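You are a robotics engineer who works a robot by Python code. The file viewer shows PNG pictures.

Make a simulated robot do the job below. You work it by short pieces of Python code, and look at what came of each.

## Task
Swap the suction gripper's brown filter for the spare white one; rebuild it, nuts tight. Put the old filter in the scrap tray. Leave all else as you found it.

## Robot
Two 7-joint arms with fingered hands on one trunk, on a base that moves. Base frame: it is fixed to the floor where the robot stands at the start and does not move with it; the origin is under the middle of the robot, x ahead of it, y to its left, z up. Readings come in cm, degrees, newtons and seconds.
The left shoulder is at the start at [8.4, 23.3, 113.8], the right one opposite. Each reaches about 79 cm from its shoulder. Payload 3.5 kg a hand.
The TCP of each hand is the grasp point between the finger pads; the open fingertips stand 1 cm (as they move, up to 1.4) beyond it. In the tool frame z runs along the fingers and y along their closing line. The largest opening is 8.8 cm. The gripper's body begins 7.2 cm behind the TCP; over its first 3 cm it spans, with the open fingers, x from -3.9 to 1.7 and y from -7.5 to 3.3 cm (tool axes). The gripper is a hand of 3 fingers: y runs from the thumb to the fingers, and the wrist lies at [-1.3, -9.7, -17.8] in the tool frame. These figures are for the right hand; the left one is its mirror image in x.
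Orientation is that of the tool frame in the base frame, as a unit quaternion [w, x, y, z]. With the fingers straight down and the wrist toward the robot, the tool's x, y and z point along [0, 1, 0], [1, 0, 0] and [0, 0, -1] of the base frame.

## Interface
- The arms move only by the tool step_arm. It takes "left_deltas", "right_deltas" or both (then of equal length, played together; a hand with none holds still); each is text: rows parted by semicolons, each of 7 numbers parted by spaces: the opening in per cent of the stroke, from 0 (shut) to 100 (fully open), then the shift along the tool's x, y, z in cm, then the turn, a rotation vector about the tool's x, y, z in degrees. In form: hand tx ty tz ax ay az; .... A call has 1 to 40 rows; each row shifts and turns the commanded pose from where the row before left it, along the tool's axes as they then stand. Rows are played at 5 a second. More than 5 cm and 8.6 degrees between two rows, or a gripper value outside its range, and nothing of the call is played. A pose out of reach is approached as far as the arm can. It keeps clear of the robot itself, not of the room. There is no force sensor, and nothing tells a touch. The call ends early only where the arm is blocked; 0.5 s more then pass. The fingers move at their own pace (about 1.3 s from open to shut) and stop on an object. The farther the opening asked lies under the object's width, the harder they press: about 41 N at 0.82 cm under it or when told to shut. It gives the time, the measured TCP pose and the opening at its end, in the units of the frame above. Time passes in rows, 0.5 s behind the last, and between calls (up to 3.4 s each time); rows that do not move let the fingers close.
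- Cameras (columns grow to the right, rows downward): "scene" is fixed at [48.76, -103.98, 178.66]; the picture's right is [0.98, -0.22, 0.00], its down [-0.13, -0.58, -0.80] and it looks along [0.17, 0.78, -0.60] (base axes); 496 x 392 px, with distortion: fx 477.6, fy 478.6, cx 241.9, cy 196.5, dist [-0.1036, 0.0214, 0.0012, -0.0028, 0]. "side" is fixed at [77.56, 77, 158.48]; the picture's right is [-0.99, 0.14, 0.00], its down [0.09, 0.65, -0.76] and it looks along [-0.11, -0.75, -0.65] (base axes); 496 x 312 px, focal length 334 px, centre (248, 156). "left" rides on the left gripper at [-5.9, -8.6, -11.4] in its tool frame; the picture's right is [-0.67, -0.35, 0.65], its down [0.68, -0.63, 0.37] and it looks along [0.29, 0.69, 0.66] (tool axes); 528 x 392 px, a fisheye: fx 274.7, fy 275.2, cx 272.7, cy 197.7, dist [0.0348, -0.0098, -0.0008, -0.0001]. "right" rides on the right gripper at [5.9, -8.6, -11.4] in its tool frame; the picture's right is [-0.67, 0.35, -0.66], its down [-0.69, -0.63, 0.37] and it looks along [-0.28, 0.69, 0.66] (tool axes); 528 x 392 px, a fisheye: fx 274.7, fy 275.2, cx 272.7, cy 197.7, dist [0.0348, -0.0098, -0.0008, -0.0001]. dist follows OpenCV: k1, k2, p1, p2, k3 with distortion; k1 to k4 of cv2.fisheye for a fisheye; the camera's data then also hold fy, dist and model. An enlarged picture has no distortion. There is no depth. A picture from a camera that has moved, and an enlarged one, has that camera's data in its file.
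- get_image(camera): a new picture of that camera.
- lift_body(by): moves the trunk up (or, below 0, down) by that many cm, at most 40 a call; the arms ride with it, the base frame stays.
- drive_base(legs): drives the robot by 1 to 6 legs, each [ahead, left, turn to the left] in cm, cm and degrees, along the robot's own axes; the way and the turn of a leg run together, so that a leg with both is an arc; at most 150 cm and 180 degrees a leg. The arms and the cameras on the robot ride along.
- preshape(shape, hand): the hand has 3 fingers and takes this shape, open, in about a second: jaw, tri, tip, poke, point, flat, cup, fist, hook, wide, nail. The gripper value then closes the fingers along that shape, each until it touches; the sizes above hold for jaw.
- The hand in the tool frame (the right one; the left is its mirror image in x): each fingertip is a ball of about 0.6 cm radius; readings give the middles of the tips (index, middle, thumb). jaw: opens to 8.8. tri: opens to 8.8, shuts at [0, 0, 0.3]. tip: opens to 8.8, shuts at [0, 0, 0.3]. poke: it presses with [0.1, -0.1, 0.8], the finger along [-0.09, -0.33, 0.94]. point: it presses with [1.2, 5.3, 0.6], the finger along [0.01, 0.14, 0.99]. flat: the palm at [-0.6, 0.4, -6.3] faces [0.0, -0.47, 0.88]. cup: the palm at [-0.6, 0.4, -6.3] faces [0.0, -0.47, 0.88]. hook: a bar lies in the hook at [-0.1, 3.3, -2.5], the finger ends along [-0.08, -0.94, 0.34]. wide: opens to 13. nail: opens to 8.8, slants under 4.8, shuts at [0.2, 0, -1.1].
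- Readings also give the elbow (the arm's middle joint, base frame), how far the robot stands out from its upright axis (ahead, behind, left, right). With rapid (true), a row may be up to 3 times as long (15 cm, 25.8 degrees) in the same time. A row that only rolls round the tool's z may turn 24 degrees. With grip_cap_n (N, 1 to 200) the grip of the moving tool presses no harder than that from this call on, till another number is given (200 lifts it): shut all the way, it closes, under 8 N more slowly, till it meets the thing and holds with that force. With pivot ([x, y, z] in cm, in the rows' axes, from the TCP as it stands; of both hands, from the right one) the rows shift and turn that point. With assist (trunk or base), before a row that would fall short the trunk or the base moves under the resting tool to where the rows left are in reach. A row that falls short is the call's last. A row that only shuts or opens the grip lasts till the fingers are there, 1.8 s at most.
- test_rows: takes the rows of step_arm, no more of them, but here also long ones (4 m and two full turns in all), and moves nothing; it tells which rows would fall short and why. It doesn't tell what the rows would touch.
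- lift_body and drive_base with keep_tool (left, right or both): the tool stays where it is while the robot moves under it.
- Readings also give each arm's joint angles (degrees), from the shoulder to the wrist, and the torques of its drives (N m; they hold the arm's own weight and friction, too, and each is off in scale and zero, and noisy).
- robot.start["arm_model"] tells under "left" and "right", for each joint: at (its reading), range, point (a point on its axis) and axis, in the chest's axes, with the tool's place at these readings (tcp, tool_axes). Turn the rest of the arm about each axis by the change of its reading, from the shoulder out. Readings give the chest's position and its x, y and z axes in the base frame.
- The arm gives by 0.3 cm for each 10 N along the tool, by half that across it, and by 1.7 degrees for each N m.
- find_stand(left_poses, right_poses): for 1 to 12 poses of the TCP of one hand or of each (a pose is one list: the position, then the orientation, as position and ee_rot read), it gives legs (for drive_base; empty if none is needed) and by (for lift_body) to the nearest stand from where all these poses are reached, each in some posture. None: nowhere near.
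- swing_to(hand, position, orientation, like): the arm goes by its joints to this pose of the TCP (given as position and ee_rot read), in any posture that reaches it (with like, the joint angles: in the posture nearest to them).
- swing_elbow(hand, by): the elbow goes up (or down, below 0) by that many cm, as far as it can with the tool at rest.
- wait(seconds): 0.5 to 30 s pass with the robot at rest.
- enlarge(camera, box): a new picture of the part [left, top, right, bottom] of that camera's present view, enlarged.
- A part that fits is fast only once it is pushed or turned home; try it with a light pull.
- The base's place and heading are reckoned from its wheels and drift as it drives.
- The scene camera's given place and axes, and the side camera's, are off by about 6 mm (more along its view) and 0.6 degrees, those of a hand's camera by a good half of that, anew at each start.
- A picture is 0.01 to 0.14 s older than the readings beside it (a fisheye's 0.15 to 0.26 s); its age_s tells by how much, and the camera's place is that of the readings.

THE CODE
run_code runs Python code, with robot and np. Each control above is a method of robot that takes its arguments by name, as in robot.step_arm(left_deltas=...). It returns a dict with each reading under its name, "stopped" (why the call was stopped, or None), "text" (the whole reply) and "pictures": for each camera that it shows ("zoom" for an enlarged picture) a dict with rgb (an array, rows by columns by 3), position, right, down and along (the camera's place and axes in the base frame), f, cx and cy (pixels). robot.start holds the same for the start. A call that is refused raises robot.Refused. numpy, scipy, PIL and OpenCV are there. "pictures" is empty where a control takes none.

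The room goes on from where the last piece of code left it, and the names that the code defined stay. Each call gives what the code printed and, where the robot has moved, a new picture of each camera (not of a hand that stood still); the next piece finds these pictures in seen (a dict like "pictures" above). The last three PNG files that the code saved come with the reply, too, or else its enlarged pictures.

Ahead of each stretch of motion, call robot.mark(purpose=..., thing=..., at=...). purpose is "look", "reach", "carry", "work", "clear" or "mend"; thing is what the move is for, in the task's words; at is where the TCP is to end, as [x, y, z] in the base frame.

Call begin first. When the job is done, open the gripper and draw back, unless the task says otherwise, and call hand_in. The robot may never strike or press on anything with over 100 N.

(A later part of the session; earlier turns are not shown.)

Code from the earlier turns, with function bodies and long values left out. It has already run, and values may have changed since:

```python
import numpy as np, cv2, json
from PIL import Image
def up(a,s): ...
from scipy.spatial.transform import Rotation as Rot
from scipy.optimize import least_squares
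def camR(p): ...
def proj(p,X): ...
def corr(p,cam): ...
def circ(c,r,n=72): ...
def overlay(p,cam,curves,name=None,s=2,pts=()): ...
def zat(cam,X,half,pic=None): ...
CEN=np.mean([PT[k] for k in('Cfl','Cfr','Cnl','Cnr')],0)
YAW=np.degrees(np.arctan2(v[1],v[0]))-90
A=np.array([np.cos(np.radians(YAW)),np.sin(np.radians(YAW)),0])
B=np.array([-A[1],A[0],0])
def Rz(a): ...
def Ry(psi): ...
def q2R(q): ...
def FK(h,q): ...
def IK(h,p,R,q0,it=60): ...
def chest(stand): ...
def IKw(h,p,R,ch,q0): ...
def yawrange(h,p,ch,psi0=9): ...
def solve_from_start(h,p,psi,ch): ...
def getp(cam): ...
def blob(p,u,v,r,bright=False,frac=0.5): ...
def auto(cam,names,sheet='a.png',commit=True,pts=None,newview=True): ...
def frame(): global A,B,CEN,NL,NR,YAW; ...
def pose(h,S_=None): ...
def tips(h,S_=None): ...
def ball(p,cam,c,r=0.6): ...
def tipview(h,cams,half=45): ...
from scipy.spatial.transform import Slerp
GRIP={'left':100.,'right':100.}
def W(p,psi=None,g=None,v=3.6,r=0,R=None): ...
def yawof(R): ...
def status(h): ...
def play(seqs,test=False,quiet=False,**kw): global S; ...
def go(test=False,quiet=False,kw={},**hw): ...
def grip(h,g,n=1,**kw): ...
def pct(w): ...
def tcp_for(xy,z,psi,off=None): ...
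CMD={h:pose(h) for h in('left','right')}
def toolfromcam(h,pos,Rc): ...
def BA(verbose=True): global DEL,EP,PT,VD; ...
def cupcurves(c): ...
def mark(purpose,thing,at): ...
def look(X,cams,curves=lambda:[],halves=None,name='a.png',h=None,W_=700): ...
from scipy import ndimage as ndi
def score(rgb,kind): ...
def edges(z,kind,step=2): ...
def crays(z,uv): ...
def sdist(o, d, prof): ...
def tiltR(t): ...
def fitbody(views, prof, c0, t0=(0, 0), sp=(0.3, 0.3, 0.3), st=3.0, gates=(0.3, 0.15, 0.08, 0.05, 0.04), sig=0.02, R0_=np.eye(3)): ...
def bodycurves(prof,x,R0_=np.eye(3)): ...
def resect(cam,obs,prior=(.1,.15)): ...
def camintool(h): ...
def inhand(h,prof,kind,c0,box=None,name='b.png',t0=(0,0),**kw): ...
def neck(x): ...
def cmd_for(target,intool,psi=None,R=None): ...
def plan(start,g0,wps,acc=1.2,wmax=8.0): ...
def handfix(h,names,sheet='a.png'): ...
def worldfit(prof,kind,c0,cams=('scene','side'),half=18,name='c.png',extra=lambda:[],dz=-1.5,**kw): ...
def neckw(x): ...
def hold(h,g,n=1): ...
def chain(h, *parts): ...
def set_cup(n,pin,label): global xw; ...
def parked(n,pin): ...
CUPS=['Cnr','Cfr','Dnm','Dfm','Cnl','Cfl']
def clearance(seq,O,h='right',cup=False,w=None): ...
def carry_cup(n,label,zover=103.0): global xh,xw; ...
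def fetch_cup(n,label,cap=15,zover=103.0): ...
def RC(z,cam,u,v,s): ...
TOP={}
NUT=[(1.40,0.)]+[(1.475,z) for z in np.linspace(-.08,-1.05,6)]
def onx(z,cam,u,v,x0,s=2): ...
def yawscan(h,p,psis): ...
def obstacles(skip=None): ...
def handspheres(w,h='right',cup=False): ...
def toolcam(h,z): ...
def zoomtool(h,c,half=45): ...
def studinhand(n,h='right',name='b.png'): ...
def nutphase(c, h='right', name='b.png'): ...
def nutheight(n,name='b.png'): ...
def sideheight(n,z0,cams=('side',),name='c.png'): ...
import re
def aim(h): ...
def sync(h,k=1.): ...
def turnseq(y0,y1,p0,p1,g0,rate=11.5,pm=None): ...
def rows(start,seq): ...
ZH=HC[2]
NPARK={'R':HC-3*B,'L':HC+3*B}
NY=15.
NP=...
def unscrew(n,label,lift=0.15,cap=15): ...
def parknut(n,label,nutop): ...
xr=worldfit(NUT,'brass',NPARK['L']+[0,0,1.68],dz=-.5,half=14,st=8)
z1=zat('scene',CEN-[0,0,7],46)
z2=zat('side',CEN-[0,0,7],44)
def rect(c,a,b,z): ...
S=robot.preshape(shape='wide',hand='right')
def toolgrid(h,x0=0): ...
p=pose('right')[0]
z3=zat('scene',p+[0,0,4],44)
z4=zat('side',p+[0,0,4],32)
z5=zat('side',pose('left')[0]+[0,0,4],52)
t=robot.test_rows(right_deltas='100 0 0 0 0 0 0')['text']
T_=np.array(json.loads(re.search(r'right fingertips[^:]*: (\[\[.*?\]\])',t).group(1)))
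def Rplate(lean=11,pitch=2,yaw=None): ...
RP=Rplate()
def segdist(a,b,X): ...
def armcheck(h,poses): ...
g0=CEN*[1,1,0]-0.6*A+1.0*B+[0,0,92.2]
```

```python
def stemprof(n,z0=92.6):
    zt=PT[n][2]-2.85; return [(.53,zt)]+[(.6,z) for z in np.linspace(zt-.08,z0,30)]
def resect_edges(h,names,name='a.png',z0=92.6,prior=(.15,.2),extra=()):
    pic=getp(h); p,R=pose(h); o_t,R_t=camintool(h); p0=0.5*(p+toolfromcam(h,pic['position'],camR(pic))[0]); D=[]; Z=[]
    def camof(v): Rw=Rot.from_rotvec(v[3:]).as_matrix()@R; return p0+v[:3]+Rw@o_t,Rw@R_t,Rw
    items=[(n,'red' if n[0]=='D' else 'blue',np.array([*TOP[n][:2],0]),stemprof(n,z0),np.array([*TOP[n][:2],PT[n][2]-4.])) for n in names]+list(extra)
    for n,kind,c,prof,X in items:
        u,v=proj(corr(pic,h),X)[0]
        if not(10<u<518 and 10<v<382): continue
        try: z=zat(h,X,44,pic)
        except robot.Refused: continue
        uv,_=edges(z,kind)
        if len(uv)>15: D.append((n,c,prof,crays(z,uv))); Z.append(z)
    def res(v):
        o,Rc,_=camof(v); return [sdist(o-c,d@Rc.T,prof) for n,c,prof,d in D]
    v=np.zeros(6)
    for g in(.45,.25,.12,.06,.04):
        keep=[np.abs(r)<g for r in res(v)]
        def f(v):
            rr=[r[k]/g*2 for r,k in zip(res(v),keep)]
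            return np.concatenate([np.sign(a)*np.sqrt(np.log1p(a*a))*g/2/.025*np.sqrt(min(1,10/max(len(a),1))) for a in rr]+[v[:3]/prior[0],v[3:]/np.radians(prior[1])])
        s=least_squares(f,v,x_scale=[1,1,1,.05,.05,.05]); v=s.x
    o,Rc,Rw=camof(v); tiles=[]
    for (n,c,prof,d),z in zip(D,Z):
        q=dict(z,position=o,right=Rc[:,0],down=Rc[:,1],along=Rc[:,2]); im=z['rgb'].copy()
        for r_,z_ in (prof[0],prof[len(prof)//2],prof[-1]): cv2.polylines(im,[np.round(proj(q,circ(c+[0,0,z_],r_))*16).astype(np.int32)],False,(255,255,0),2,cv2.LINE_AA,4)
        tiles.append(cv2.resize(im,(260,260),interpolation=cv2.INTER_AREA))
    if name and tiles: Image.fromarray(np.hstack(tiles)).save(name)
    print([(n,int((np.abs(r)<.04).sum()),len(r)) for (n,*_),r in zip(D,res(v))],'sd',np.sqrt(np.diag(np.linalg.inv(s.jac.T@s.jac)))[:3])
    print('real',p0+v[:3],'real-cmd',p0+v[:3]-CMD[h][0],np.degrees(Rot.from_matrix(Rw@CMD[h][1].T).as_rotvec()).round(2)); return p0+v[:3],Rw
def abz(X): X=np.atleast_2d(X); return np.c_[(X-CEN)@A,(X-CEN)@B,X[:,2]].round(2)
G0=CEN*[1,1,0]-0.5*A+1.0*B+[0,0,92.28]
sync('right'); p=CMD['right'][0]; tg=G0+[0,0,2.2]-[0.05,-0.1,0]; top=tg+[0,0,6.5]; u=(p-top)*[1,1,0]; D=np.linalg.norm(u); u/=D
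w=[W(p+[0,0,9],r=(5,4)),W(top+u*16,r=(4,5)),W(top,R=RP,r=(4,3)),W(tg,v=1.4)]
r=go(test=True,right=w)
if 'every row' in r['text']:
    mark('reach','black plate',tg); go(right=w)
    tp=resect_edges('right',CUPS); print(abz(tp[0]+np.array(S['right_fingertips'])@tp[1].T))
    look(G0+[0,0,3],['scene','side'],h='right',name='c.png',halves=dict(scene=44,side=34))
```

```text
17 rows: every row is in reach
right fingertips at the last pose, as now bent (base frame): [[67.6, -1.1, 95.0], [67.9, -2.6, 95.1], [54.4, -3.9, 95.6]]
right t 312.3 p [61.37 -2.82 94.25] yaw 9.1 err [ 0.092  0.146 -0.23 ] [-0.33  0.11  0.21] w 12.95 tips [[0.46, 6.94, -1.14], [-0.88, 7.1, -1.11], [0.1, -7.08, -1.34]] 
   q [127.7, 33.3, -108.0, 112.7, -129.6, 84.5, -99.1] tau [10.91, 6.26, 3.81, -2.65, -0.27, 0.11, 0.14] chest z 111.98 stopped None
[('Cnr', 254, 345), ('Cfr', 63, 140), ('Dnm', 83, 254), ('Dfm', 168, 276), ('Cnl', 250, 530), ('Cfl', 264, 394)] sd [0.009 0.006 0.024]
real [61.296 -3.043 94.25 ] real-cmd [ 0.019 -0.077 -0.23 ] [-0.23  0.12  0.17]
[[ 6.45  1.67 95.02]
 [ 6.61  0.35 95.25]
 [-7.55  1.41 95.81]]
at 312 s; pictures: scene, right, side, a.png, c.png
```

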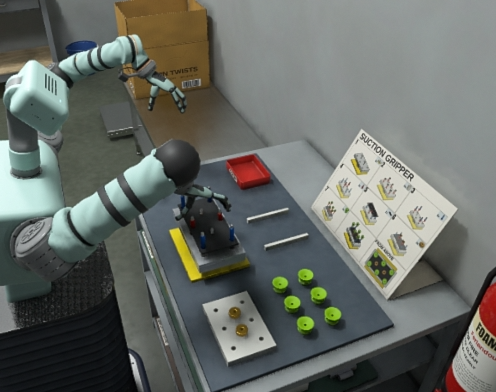

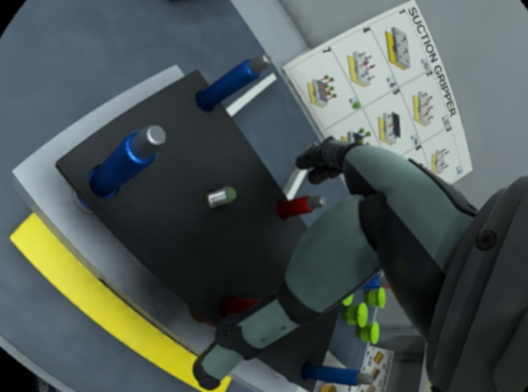

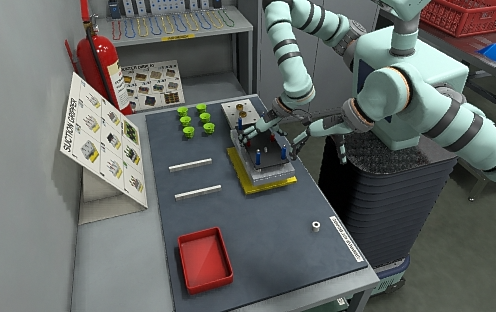

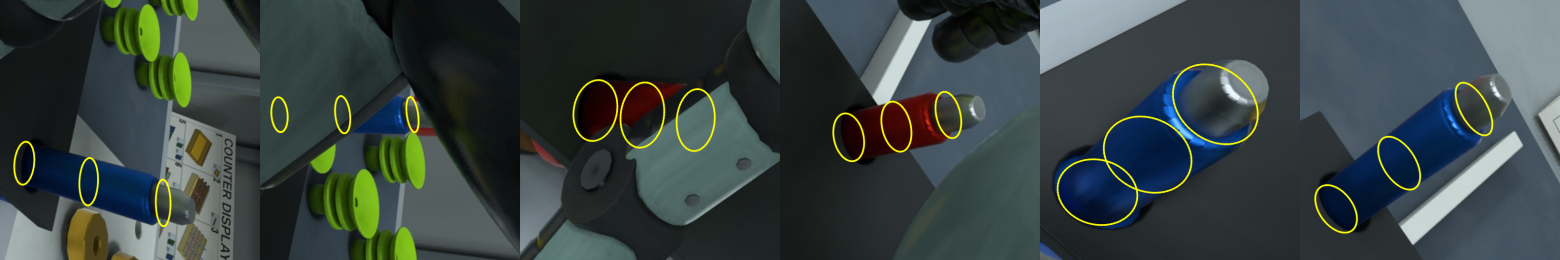

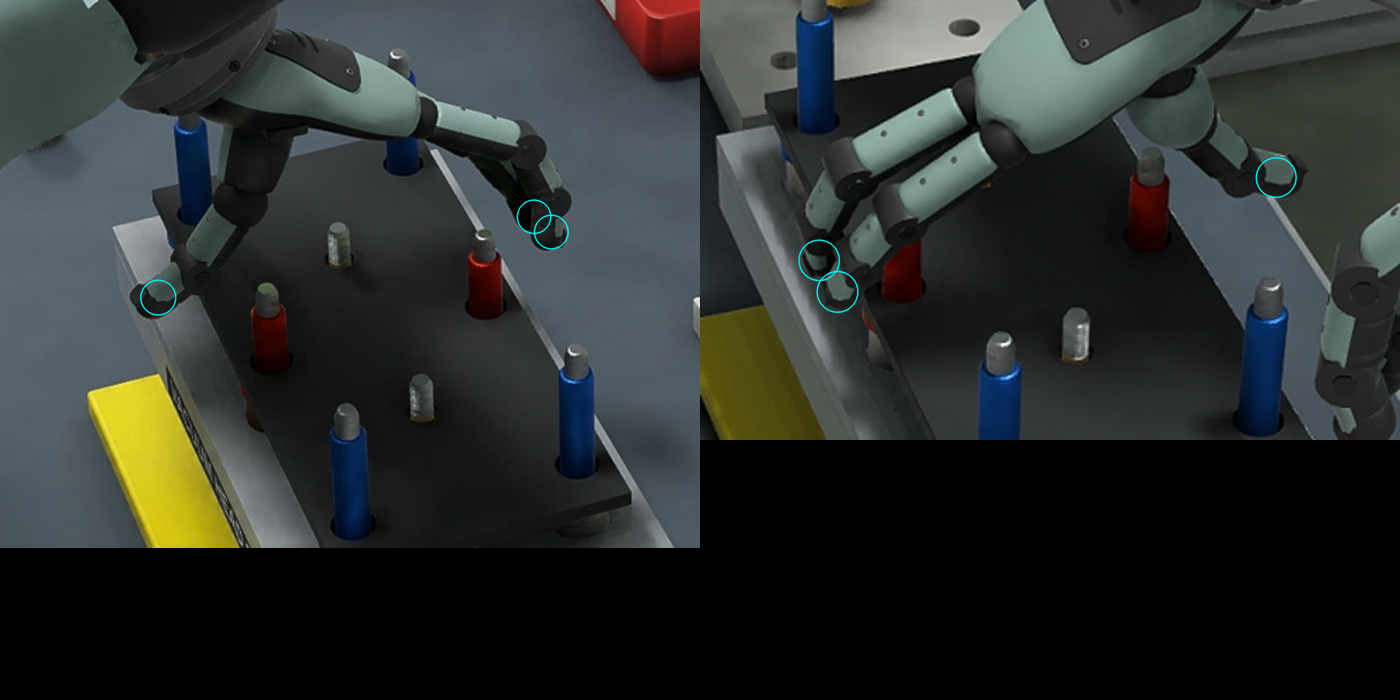

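```python
BP=np.array([0.03,-0.09,0]); CMD['right']=(tp[0]-BP,CMD['right'][1])
G0=CEN*[1,1,0]-0.72*A+1.0*B+[0,0,92.12]; tg=G0-BP; mark('reach','black plate',tg)
play({'right':chain('right',[W(tg+[0,0,1],v=.8),W(tg,v=.6)],60)},grip_cap_n=25)
tp=resect_edges('right',CUPS,name=None); print(abz(tp[0]+np.array(S['right_fingertips'])@tp[1].T))
look(G0+[0,0,2],['scene','side'],lambda:[rect(CEN,5.2,11,93.05)],name='c.png',halves=dict(scene=44,side=34),W_=800)
zl=zat('left',CEN-[0,0,6],60); Image.fromarray(up(zl['rgb'],2)).save('a.png')
```

```text
right t 315.2 p [61.11 -2.88 92.28] yaw 9.2 err [0.03  0.131 0.16 ] [-0.16  0.13  0.28] w 11.1 tips [[0.54, 6.32, -0.7], [-0.88, 6.14, -0.37], [0.01, -4.88, 0.06]] 
   q [125.7, 31.9, -109.2, 112.8, -132.1, 83.9, -96.4] tau [11.28, 6.1, 3.3, -1.88, -0.31, 0.35, 0.14] chest z 111.98 stopped None
[('Cnr', 276, 360), ('Cfr', 123, 202), ('Dnm', 42, 114), ('Dfm', 12, 311), ('Cnl', 286, 488), ('Cfl', 305, 392)] sd [0.011 0.008 0.02 ]
real [61.169 -3.021 92.153] real-cmd [ 0.088 -0.01   0.033] [-0.16  0.13  0.26]
[[ 5.69  1.72 92.5 ]
 [ 5.5   0.26 92.46]
 [-5.53  1.08 92.27]]
at 315 s; pictures: scene, right, side, c.png, a.png
```

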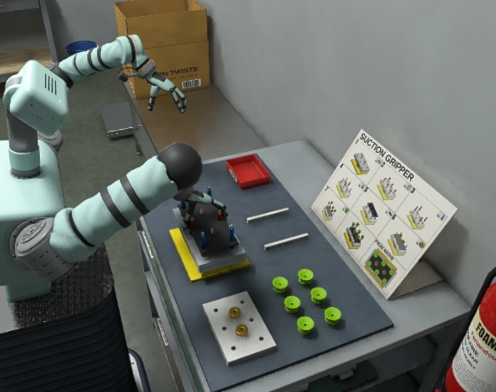

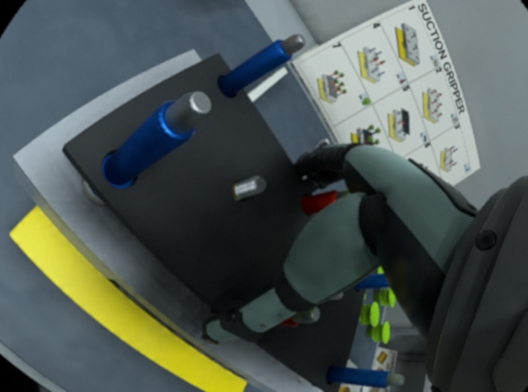

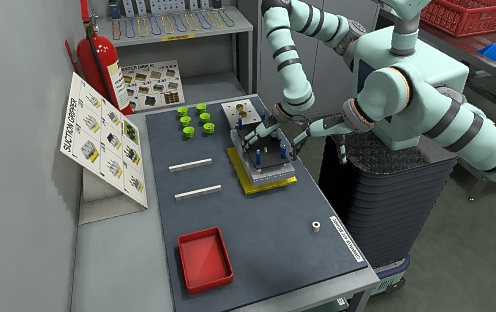

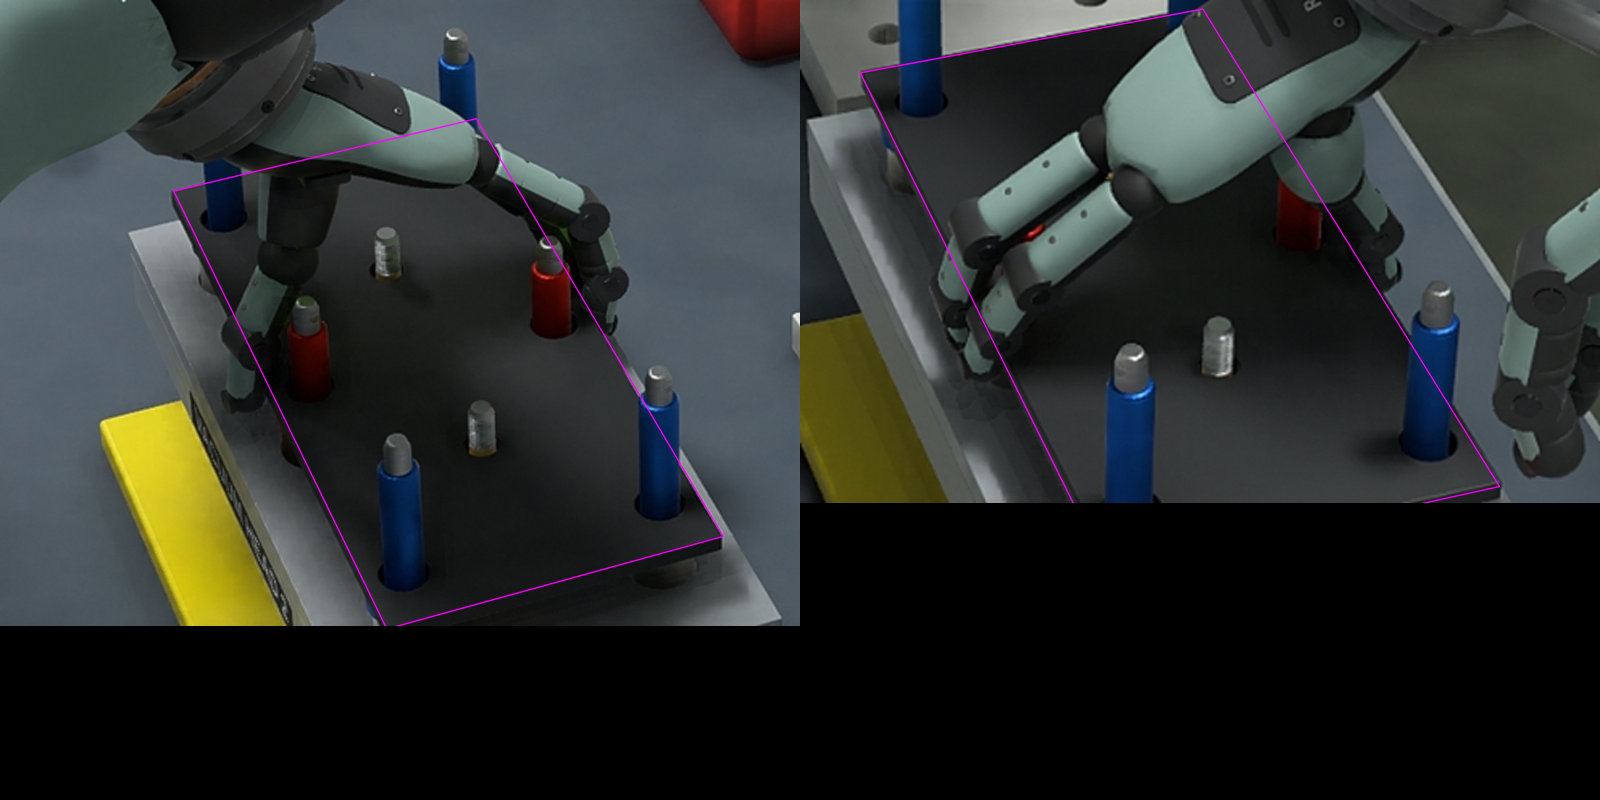

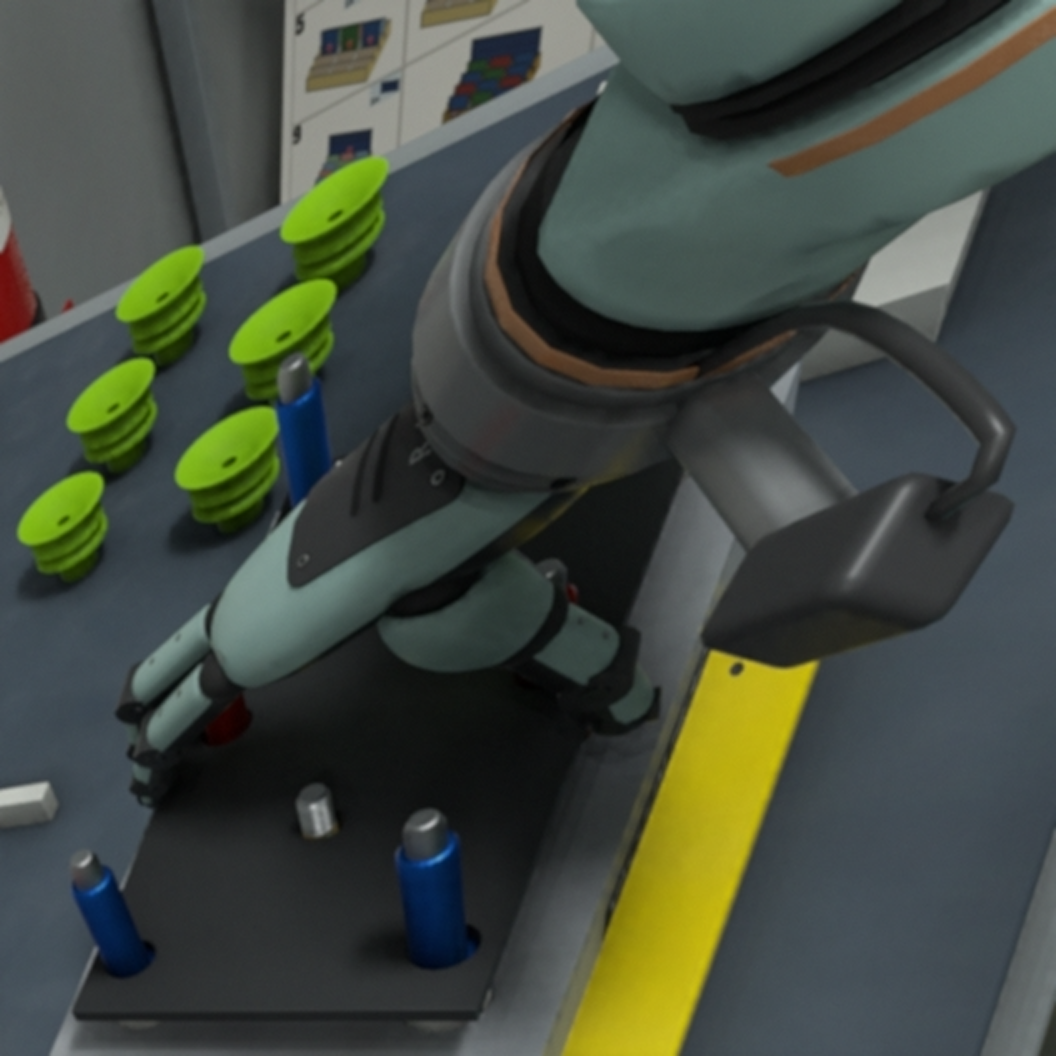

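```python
RA=lambda: np.stack([A,B,[0,0,1.]],1)
HOLES=[(a,b,.75) for a in(-4,4) for b in(-9,0,9)]+[(0,4.5,.55),(0,-4.5,.55)]
def platemodel(o):
    P=[];T_=[]
    C=np.array([[5.2,11],[5.2,-11],[-5.2,-11],[-5.2,11]])
    for i in range(4):
        a,b=C[i],C[(i+1)%4]; L_=np.linalg.norm(b-a); t=(b-a)/L_; nrm=np.array([-t[1],t[0]]); nrm*=np.sign(nrm@a)
        zs=[0,-.5] if (o[:2]-a)@nrm>0.25*abs(o[2]) else ([-.5] if (o[:2]-a)@nrm>0 else [0])
        for z in zs:
            for s in np.arange(.3,L_-.2,.3): P.append([*(a+t*s),z]); T_.append([*t,0])
    for a,b,r in HOLES:
        for t in np.linspace(0,2*np.pi,14,endpoint=False): P.append([a+r*np.cos(t),b+r*np.sin(t),0]); T_.append([-np.sin(t),np.cos(t),0])
    return np.array(P),np.array(T_)
def platepose(x): return CEN*[1,1,0]+RA()@x[:3],RA()@Rot.from_rotvec(np.radians(x[3:])).as_matrix()
def platefit(x0,tp=None,cams=('scene','side','right'),name='c.png',ks=(.3,.15,.08,.05),quiet=False):
    x=np.array(x0,float); c,R=platepose(x); V=[]
    for cam in cams:
        pic=getp(cam)
        for b,a in ([(-6,0),(6,0)] if cam in('scene','side') else [(9,-3),(7,4),(-6,-4)]):
            X=c+R@[a,b,0]; u,v=proj(corr(pic,cam),X)[0]
            if cam=='right' and not(0<u<528 and 0<v<400): continue
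            try: z=zat(cam,X,dict(scene=38,side=32,right=75)[cam],pic)
            except robot.Refused: continue
            if cam=='right': o_t,R_t=camintool(cam); Rc=tp[1]@R_t; q=dict(z,position=tp[0]+tp[1]@o_t,right=Rc[:,0],down=Rc[:,1],along=Rc[:,2])
            else: q=corr(z,cam)
            V.append((cam,q,cv2.GaussianBlur(np.sqrt(z['rgb'].astype(np.float32)),(0,0),1.0)))
    for k in ks:
        c,R=platepose(x); M=[]
        for cam,q,im in V:
            P,T_=platemodel(R.T@(q['position']-c)); Xw=c+P@R.T; dep=(Xw-q['position'])@q['along']; ok=dep>2; P,T_,Xw,dep=P[ok],T_[ok],Xw[ok],dep[ok]
            uv=proj(q,Xw); tt=proj(q,Xw+.02*T_@R.T)-uv; tt/=np.linalg.norm(tt,axis=1)[:,None]; n=np.c_[-tt[:,1],tt[:,0]]; sc_=np.linalg.norm(proj(q,Xw+.02*np.cross(T_@R.T,(Xw-q['position'])/np.linalg.norm(Xw-q['position'],axis=1)[:,None]))-uv,axis=1)/.02
            H,W_=im.shape[:2]; m=k*sc_+4; ok=(uv[:,0]>m)&(uv[:,1]>m)&(uv[:,0]<W_-m)&(uv[:,1]<H-m); P,uv,n,tt,sc_=P[ok],uv[ok],n[ok],tt[ok],sc_[ok]
            if len(P)<5: continue
            s=np.linspace(-1,1,41); off=s[None]*(k*sc_[:,None]+1.5); Q=uv[:,None]+off[...,None]*n[:,None]
            def smp(Q): return np.stack([ndi.map_coordinates(im[...,ch],[Q[...,1],Q[...,0]],order=1) for ch in range(3)],-1)
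            g=np.linalg.norm(sum(smp(Q+n[:,None]*.8+e*tt[:,None])-smp(Q-n[:,None]*.8+e*tt[:,None]) for e in(-1.5,0,1.5)),axis=2)/3
            i=(g*np.exp(-s**2*.7)).argmax(1); r_=np.arange(len(i)); ok=(g[r_,i]>.22)&(i>1)&(i<39); i=np.clip(i,1,39)
            wv=np.clip(g-0.7*g[r_,i][:,None],0,None)*(np.abs(off-off[r_,i][:,None])<2.5); of=(wv*off).sum(1)/(wv.sum(1)+1e-9)
            M.append((q,P[ok],(uv+of[:,None]*n)[ok],n[ok],sc_[ok]))
        def f(x):
            c,R=platepose(x); return np.concatenate([((proj(q,c+P@R.T)-e)*n).sum(1)/sc_ for q,P,e,n,sc_ in M]+[(x-x0)*.003])
        s_=least_squares(f,x,loss='cauchy',f_scale=k/5); x=s_.x
    r=f(x)[:-6]
    if not quiet: print('plate A,B,z',x[:3],'turns',x[3:].round(2),'inliers',int((np.abs(r)<.02).sum()),len(r))
    if name:
        c,R=platepose(x); tl=[]
        for cam,q,im in V:
            t=np.clip(im**2*1.3,0,255).astype(np.uint8).copy(); P,_=platemodel(R.T@(q['position']-c)); Xw=c+P@R.T; Xw=Xw[(Xw-q['position'])@q['along']>2]
            for u,v in proj(q,Xw):
                if abs(u)<2000 and abs(v)<2000: cv2.circle(t,(int(u*16),int(v*16)),12,(255,0,255),-1,cv2.LINE_AA,4)
            tl.append(cv2.resize(cv2.copyMakeBorder(t,0,max(0,388-t.shape[0]),0,0,cv2.BORDER_CONSTANT),(496,388) if cam!='right' else (388,388)))
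        rowsI=[np.hstack(tl[i:i+2]) for i in(0,2)]+([np.hstack(tl[4:])] if len(tl)>4 else []); Wm=max(i.shape[1] for i in rowsI)
        Image.fromarray(np.vstack([cv2.copyMakeBorder(i,0,0,0,Wm-i.shape[1],cv2.BORDER_CONSTANT) for i in rowsI])).save(name)
    return x
xp0=platefit([0,0,93.05,0,0,0],tp); platefit(xp0,tp,cams=('scene','side'),name=None); platefit(xp0,tp,cams=('right',),name=None)
```

```text
plate A,B,z [-0.07  -0.058 93.083] turns [-0.11  0.16  0.2 ] inliers 460 1101
plate A,B,z [-0.068 -0.031 93.098] turns [ 0.07 -0.03  0.23] inliers 394 966
plate A,B,z [-0.11  -0.022 92.873] turns [0.02 0.01 0.21] inliers 190 248
at 315 s; pictures: c.png
```

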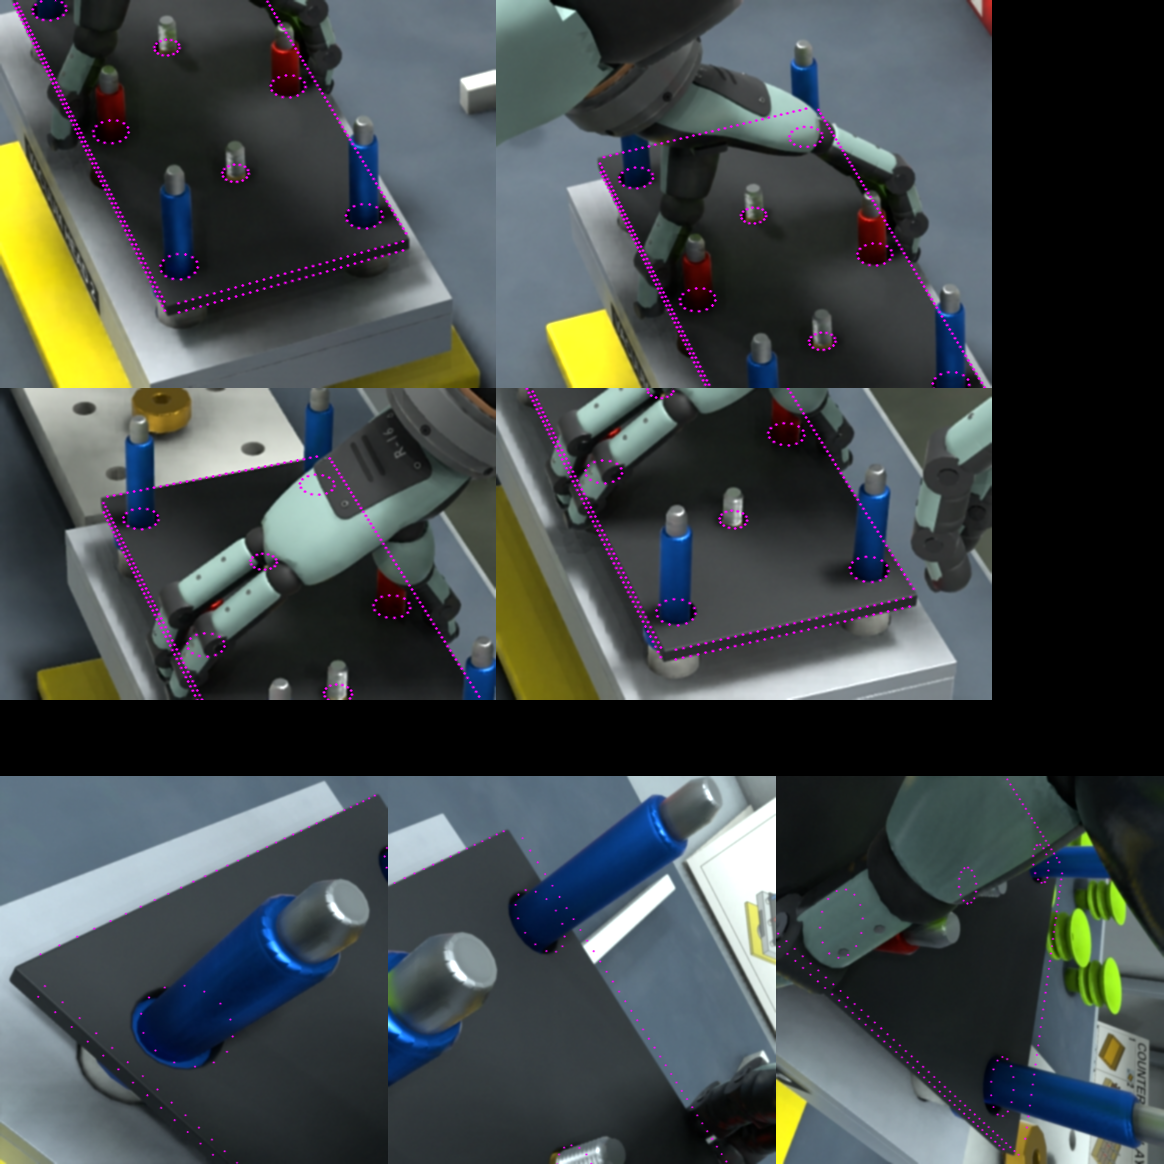

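```python
p,R=CMD['right']; R1=Rz(-0.2)@R; p1=p+0.09*A+0.03*B; mark('carry','black plate off the stems',p1+[0,0,1.1])
PL0=dict(cmd=CMD['right'],x=xp0)
go(right=[W(p1+[0,0,.15],R=R1,v=.15),W(p1+[0,0,1.1],v=.3)])
xp=platefit([0,0,94.1,0,0,0],cams=('scene','side'),ks=(.5,.3,.15,.08,.05))
def stemcheck(names,cams=('scene','side'),z0=92.6):
    for n in names:
        zt=PT[n][2]-2.85; prof=[(r,z-zt) for r,z in stemprof(n,z0)]; print(n,end=' ')
        import io,contextlib
        with contextlib.redirect_stdout(io.StringIO()): x=worldfit(prof,'red' if n[0]=='D' else 'blue',[*TOP[n][:2],zt],cams=cams,half=16,dz=-1.5,name=None,gates=(.25,.12,.06,.04))
        print((x[:3]-[*TOP[n][:2],zt]).round(2),np.degrees(x[3:]).round(1),end=' | ')
    print()
stemcheck(CUPS,z0=94.)
```

```text
right t 316.6 p [61.13 -2.88 93.39] yaw 9.2 err [-0.034  0.087  0.17 ] [-0.16  0.13  0.48] w 11.0 tips [[0.54, 6.32, -0.7], [-0.88, 6.14, -0.37], [0.01, -4.88, 0.06]] 
   q [126.9, 32.6, -108.6, 113.0, -130.7, 84.2, -97.7] tau [11.84, 7.17, 4.2, -2.74, -0.43, 0.18, 0.11] chest z 111.98 stopped None
plate A,B,z [-0.019  0.026 94.051] turns [ 1.72  0.08 -0.08] inliers 404 987
Cnr [ 0.01  0.   -0.27] [-2.8  0.4] | Cfr [-0.   -0.15 -0.24] [ 4.6 -0.6] | Dnm [-0.03 -0.03  0.27] [-2.  -0.9] | Dfm [ 0.01  0.05 -0.18] [1.5 1.4] | Cnl [0.04 0.16 0.16] [-3.4  0.5] | Cfl [-0.01 -0.24 -0.08] [-1.1  1.2] |
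at 317 s; pictures: scene, right, side, c.png
```

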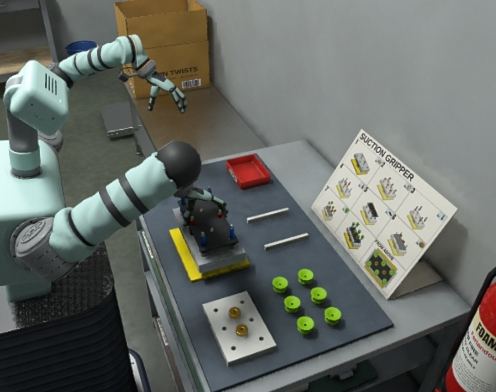

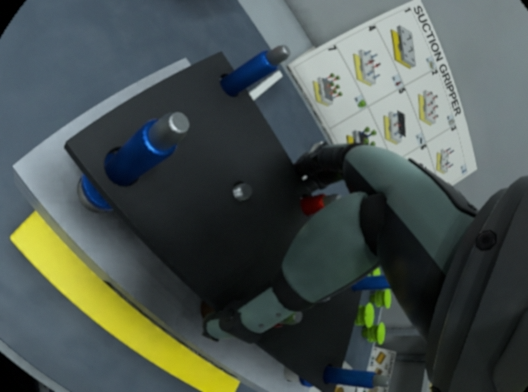

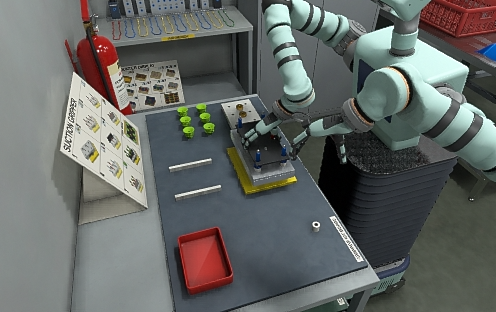

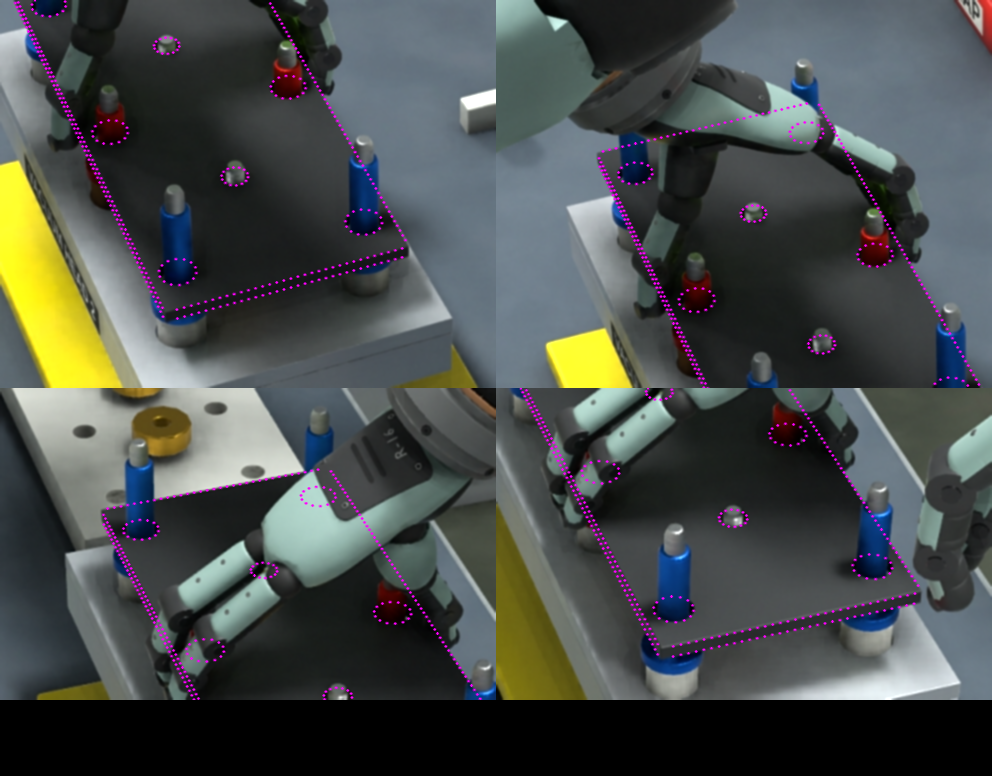

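```python
p,R=CMD['right']; mark('carry','black plate off the stems',p+[0,0,6])
go(right=[W(p+[0,0,2.2]+0.02*A-0.02*B,v=.6)])
xp=platefit(xp+[0,0,2.2,0,0,0],cams=('scene','side'),ks=(.5,.3,.15,.08,.05))
```

```text
right t 317.9 p [61.19 -2.98 95.51] yaw 9.2 err [0.003 0.004 0.09 ] [-0.16  0.13  0.48] w 11.01 tips [[0.42, 6.31, -0.72], [-1.02, 6.2, -0.31], [0.1, -4.88, 0.07]] 
   q [129.1, 34.3, -107.5, 113.0, -128.0, 84.7, -100.4] tau [11.46, 6.82, 3.99, -3.21, -0.46, 0.14, 0.12] chest z 111.98 stopped None
plate A,B,z [ 0.044  0.028 96.189] turns [ 1.59 -0.08 -1.03] inliers 458 1058
at 318 s; pictures: scene, right, side, c.png
```

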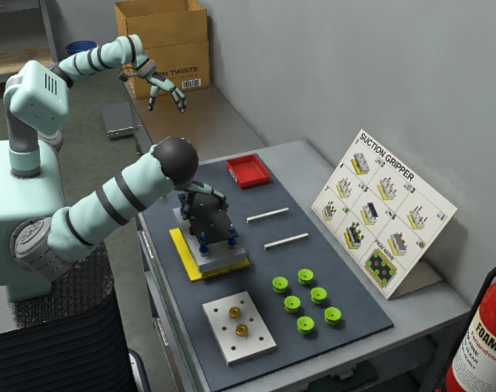

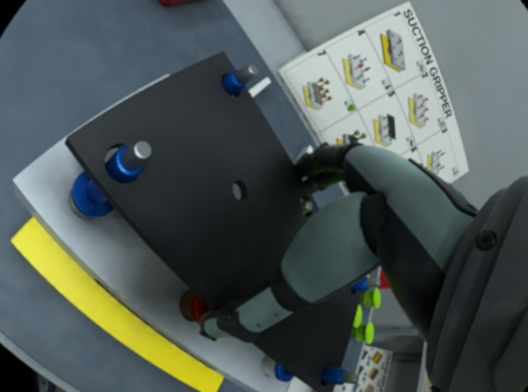

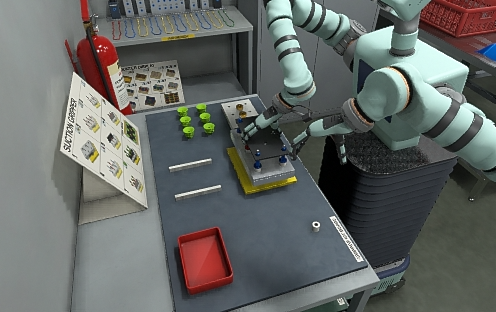

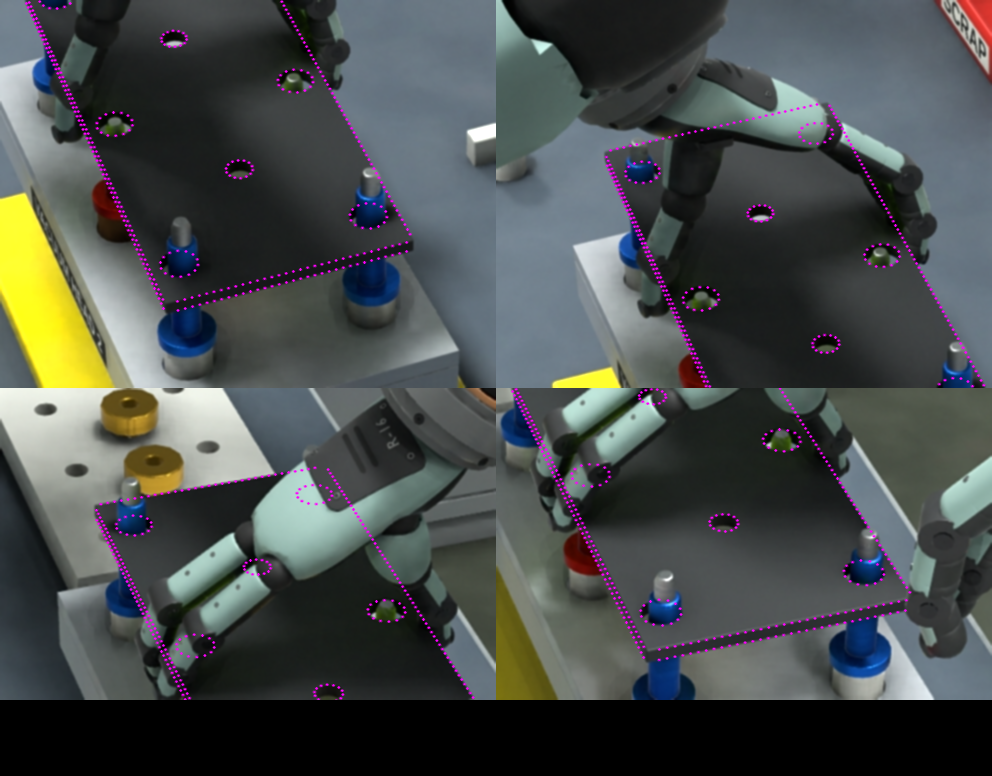

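```python
p,R=CMD['right']; c,_=platepose(xp); Q=Rz(1.3); p1=c+Q@(p-c)-0.04*A-0.02*B
go(right=[W(p1+[0,0,.2],R=Q@R,v=.4),W(p1+[0,0,2.6],v=.6),W(p1+[0,0,3.7],v=1.)])
xp=platefit([0,0,xp[2]+3.7,xp[3],0,0],cams=('scene','side'),ks=(.6,.3,.15,.08,.05))
z2=zat('side',CEN-[0,0,7],40); overlay(z2,'side',[circ(TOP[n],.28) for n in CUPS]+[circ([*TOP[n][:2],92.55],1.1) for n in CUPS],'b.png',s=2.2)
```

```text
right t 319.7 p [61.07 -2.81 99.42] yaw 10.0 err [-0.06   0.219  0.3  ] [-0.25  0.29  0.06] w 11.06 tips [[0.54, 6.19, -0.64], [-1.02, 6.2, -0.31], [-0.01, -4.99, -0.06]] 
   q [133.1, 37.2, -105.4, 113.0, -123.3, 85.6, -105.8] tau [11.37, 6.63, 4.11, -3.79, -0.48, 0.14, 0.1] chest z 111.98 stopped None
plate A,B,z [ -0.094   0.07  100.022] turns [2.23 0.28 0.9 ] inliers 523 1016
at 320 s; pictures: scene, right, side, c.png, b.png
```

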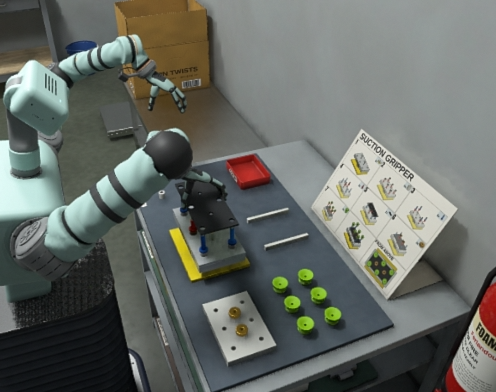

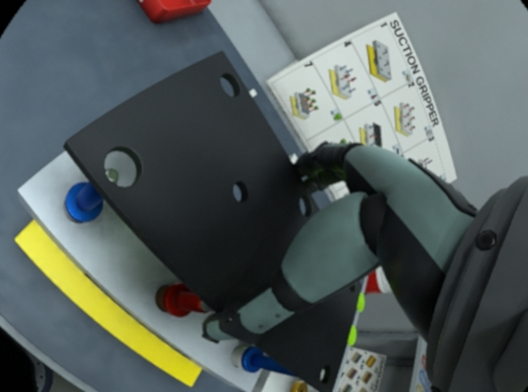

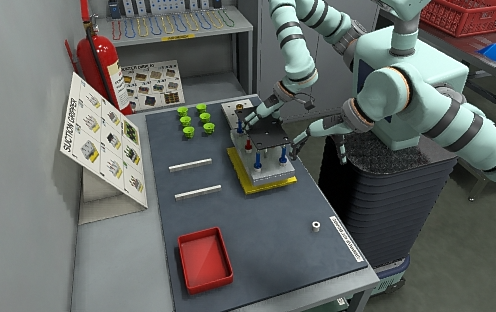

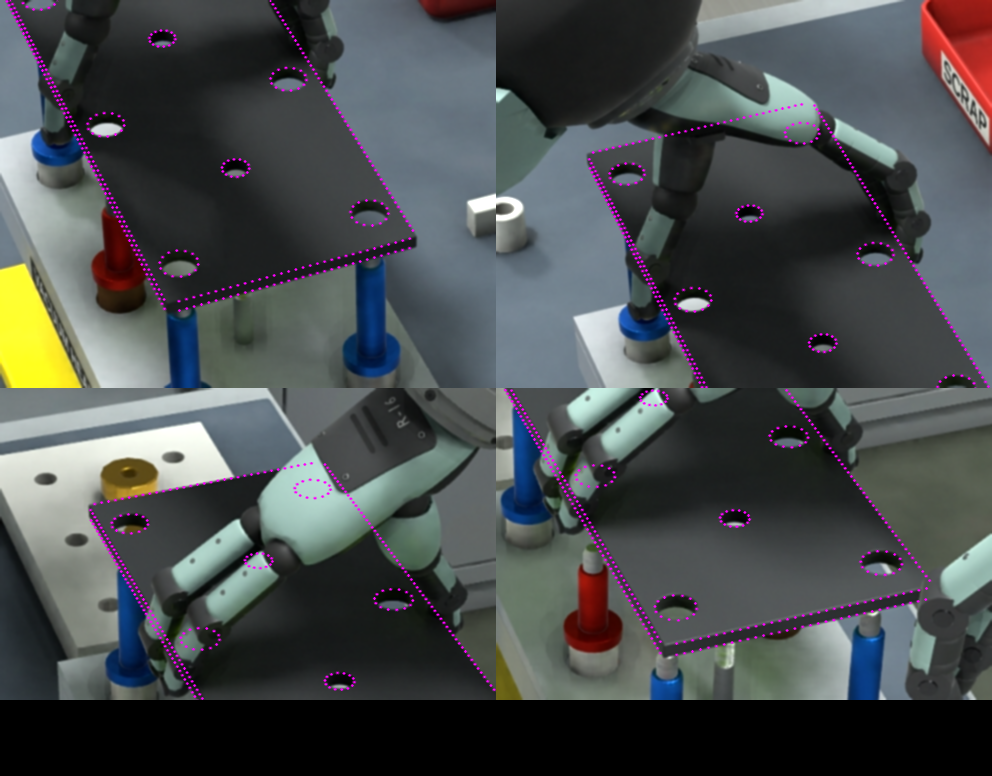

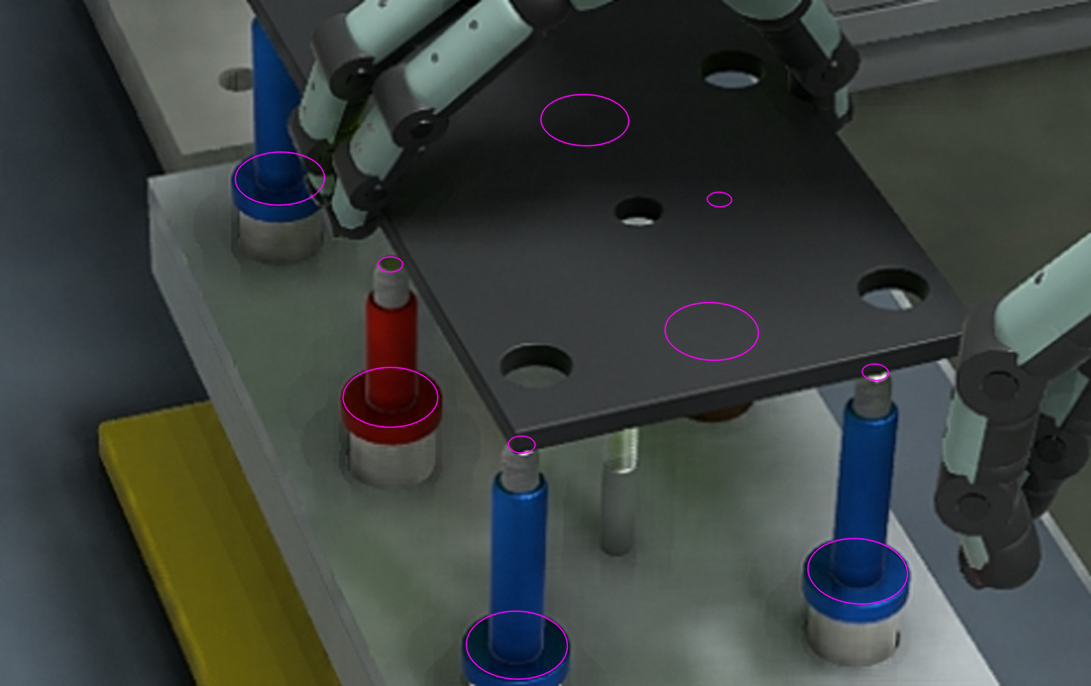

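```python
def plate_to(xnow,xto):
    c0,R0_=platepose(xnow); c1,R1=platepose(xto); Q=R1@R0_.T; p,R=CMD['right']; return c1+Q@(p-c0),Q@R
sync('right')
p1,R1=plate_to(xp,[21,0,85.17+.45,0,0,0]); p=CMD['right'][0]
w=[W(p+8*A+[0,0,.9],v=2.5,r=(4,4)),W(p+15*A+[0,0,-.5],r=(3,4),v=2.5),W(p1+[0,0,5],R=R1,r=(4,3),v=2.5),W(p1,v=1.2)]
print(abz(np.array([s[0] for s in plan(CMD['right'],0,w)])).tolist())
r=go(test=True,right=w)
if 'every row' in r['text']:
    mark('carry','black plate to the rails',p1); go(right=w)
    xp=platefit([21,0,85.62,0,0,0],cams=('scene','side'),ks=(.7,.4,.2,.1,.05))
```

```text
[[0.36, 1.23, 99.4], [2.49, 1.23, 99.64], [4.92, 1.23, 99.87], [7.35, 1.23, 99.89], [9.78, 1.23, 99.66], [12.16, 1.23, 99.16], [14.29, 1.22, 97.99], [15.99, 1.2, 96.25], [17.39, 1.18, 94.26], [18.74, 1.16, 92.23], [19.69, 1.15, 90.35], [20.09, 1.14, 89.18], [20.33, 1.14, 88.04], [20.42, 1.14, 86.87], [20.42, 1.14, 85.7], [20.42, 1.14, 84.83]]
16 rows: every row is in reach
right fingertips at the last pose, as now bent (base frame): [[87.9, 2.1, 85.1], [88.2, 0.5, 85.0], [77.0, -0.4, 84.9]]
right t 323.9 p [81.89  0.4  84.75] yaw 9.2 err [-0.062 -0.039 -0.083] [-0.1   0.44  0.2 ] w 11.05 tips [[0.54, 6.19, -0.64], [-0.86, 6.11, -0.29], [0.12, -4.94, -0.07]] 
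   q [105.1, 13.1, -110.9, 46.8, -118.6, 65.4, -134.5] tau [15.58, 8.36, 3.05, -3.86, -0.46, -0.1, 0.13] chest z 112.02 stopped None
plate A,B,z [21.033 -0.116 85.388] turns [ 0.75  0.16 -0.28] inliers 434 957
at 324 s; pictures: scene, right, side, c.png
```

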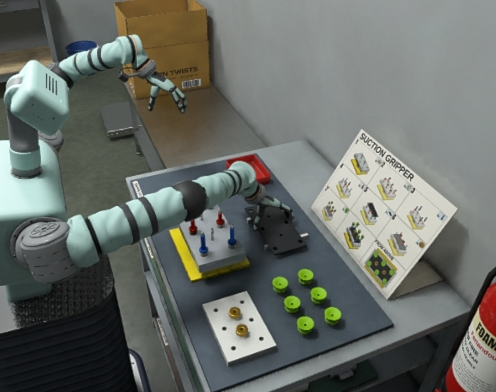

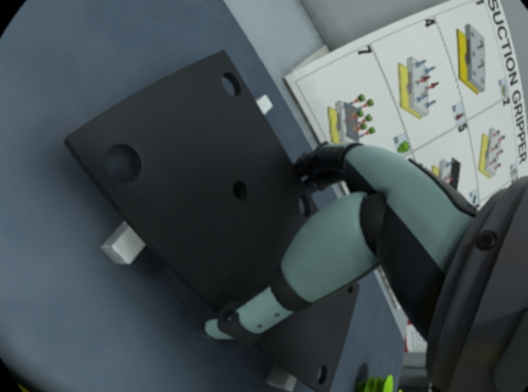

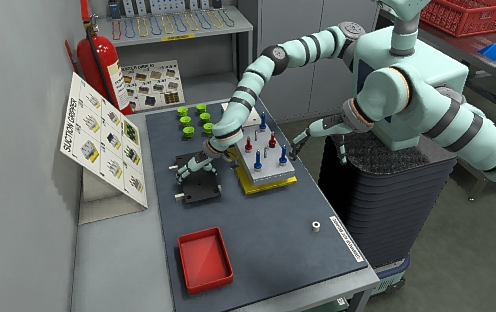

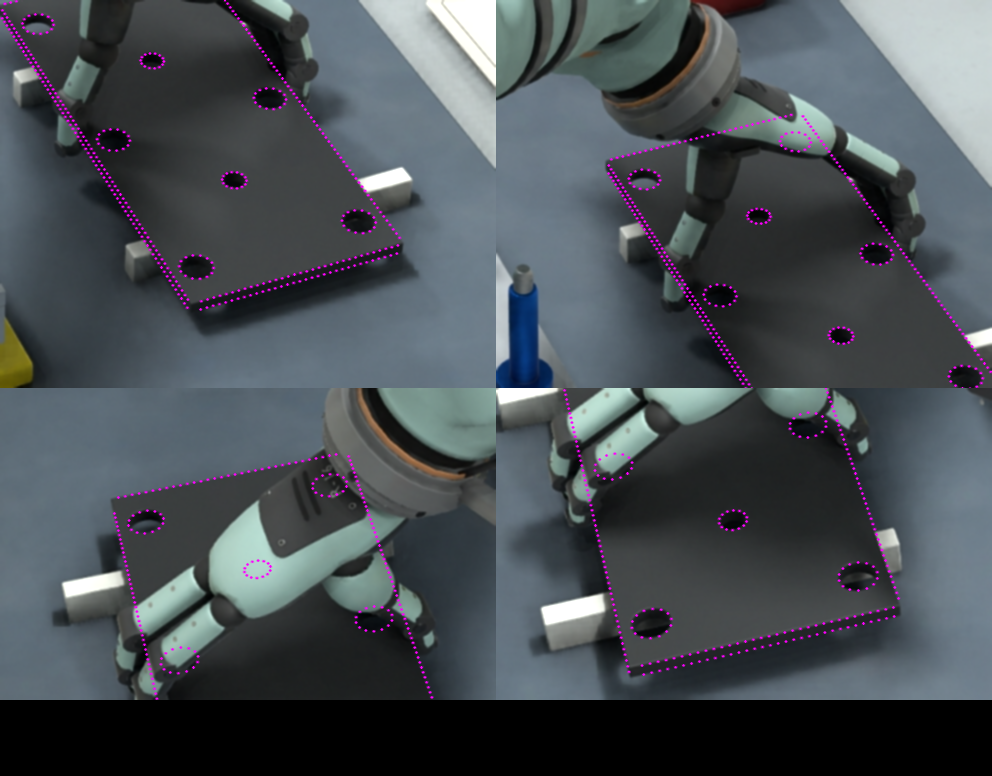

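```python
p,R=CMD['right']; p1,R1=plate_to(xp,[xp[0],xp[1],85.15,0,0,xp[5]]); mark('carry','black plate onto the rails',p1)
play({'right':chain('right',[W(p1,R=R1,v=.2)])},quiet=True)
mark('clear','black plate',p1); play({'right':hold('right',96.)})
xp=platefit([21,-.1,85.17,0,0,0],cams=('scene','side'),ks=(.3,.15,.08,.05),name=None); PLR=dict(cmd=CMD['right'],x=xp)
F0=np.array([*TOP['Dnm'][:2],91.5])
z1=zat('scene',F0+[0,0,1.8],22); Image.fromarray(up(z1['rgb'],2)).save('a.png')
z2=zat('side',F0+[0,0,1.8],22); Image.fromarray(up(z2['rgb'],2)).save('b.png')
```

```text
right t 326.3 p [81.84  0.37 84.55] yaw 9.3 err [-0.115 -0.062 -0.026] [-0.24  0.08  0.29] w 12.65 tips [[0.44, 6.77, -1.1], [-0.87, 6.91, -0.9], [0.02, -6.84, -1.02]] 
   q [105.0, 12.5, -111.6, 46.7, -119.3, 65.6, -133.7] tau [14.86, 7.57, 2.72, -3.39, -0.26, -0.1, 0.13] chest z 112.02 stopped None
plate A,B,z [20.973 -0.106 85.289] turns [-0.05  0.15  0.06] inliers 486 980
at 326 s; pictures: scene, right, side, a.png, b.png
```

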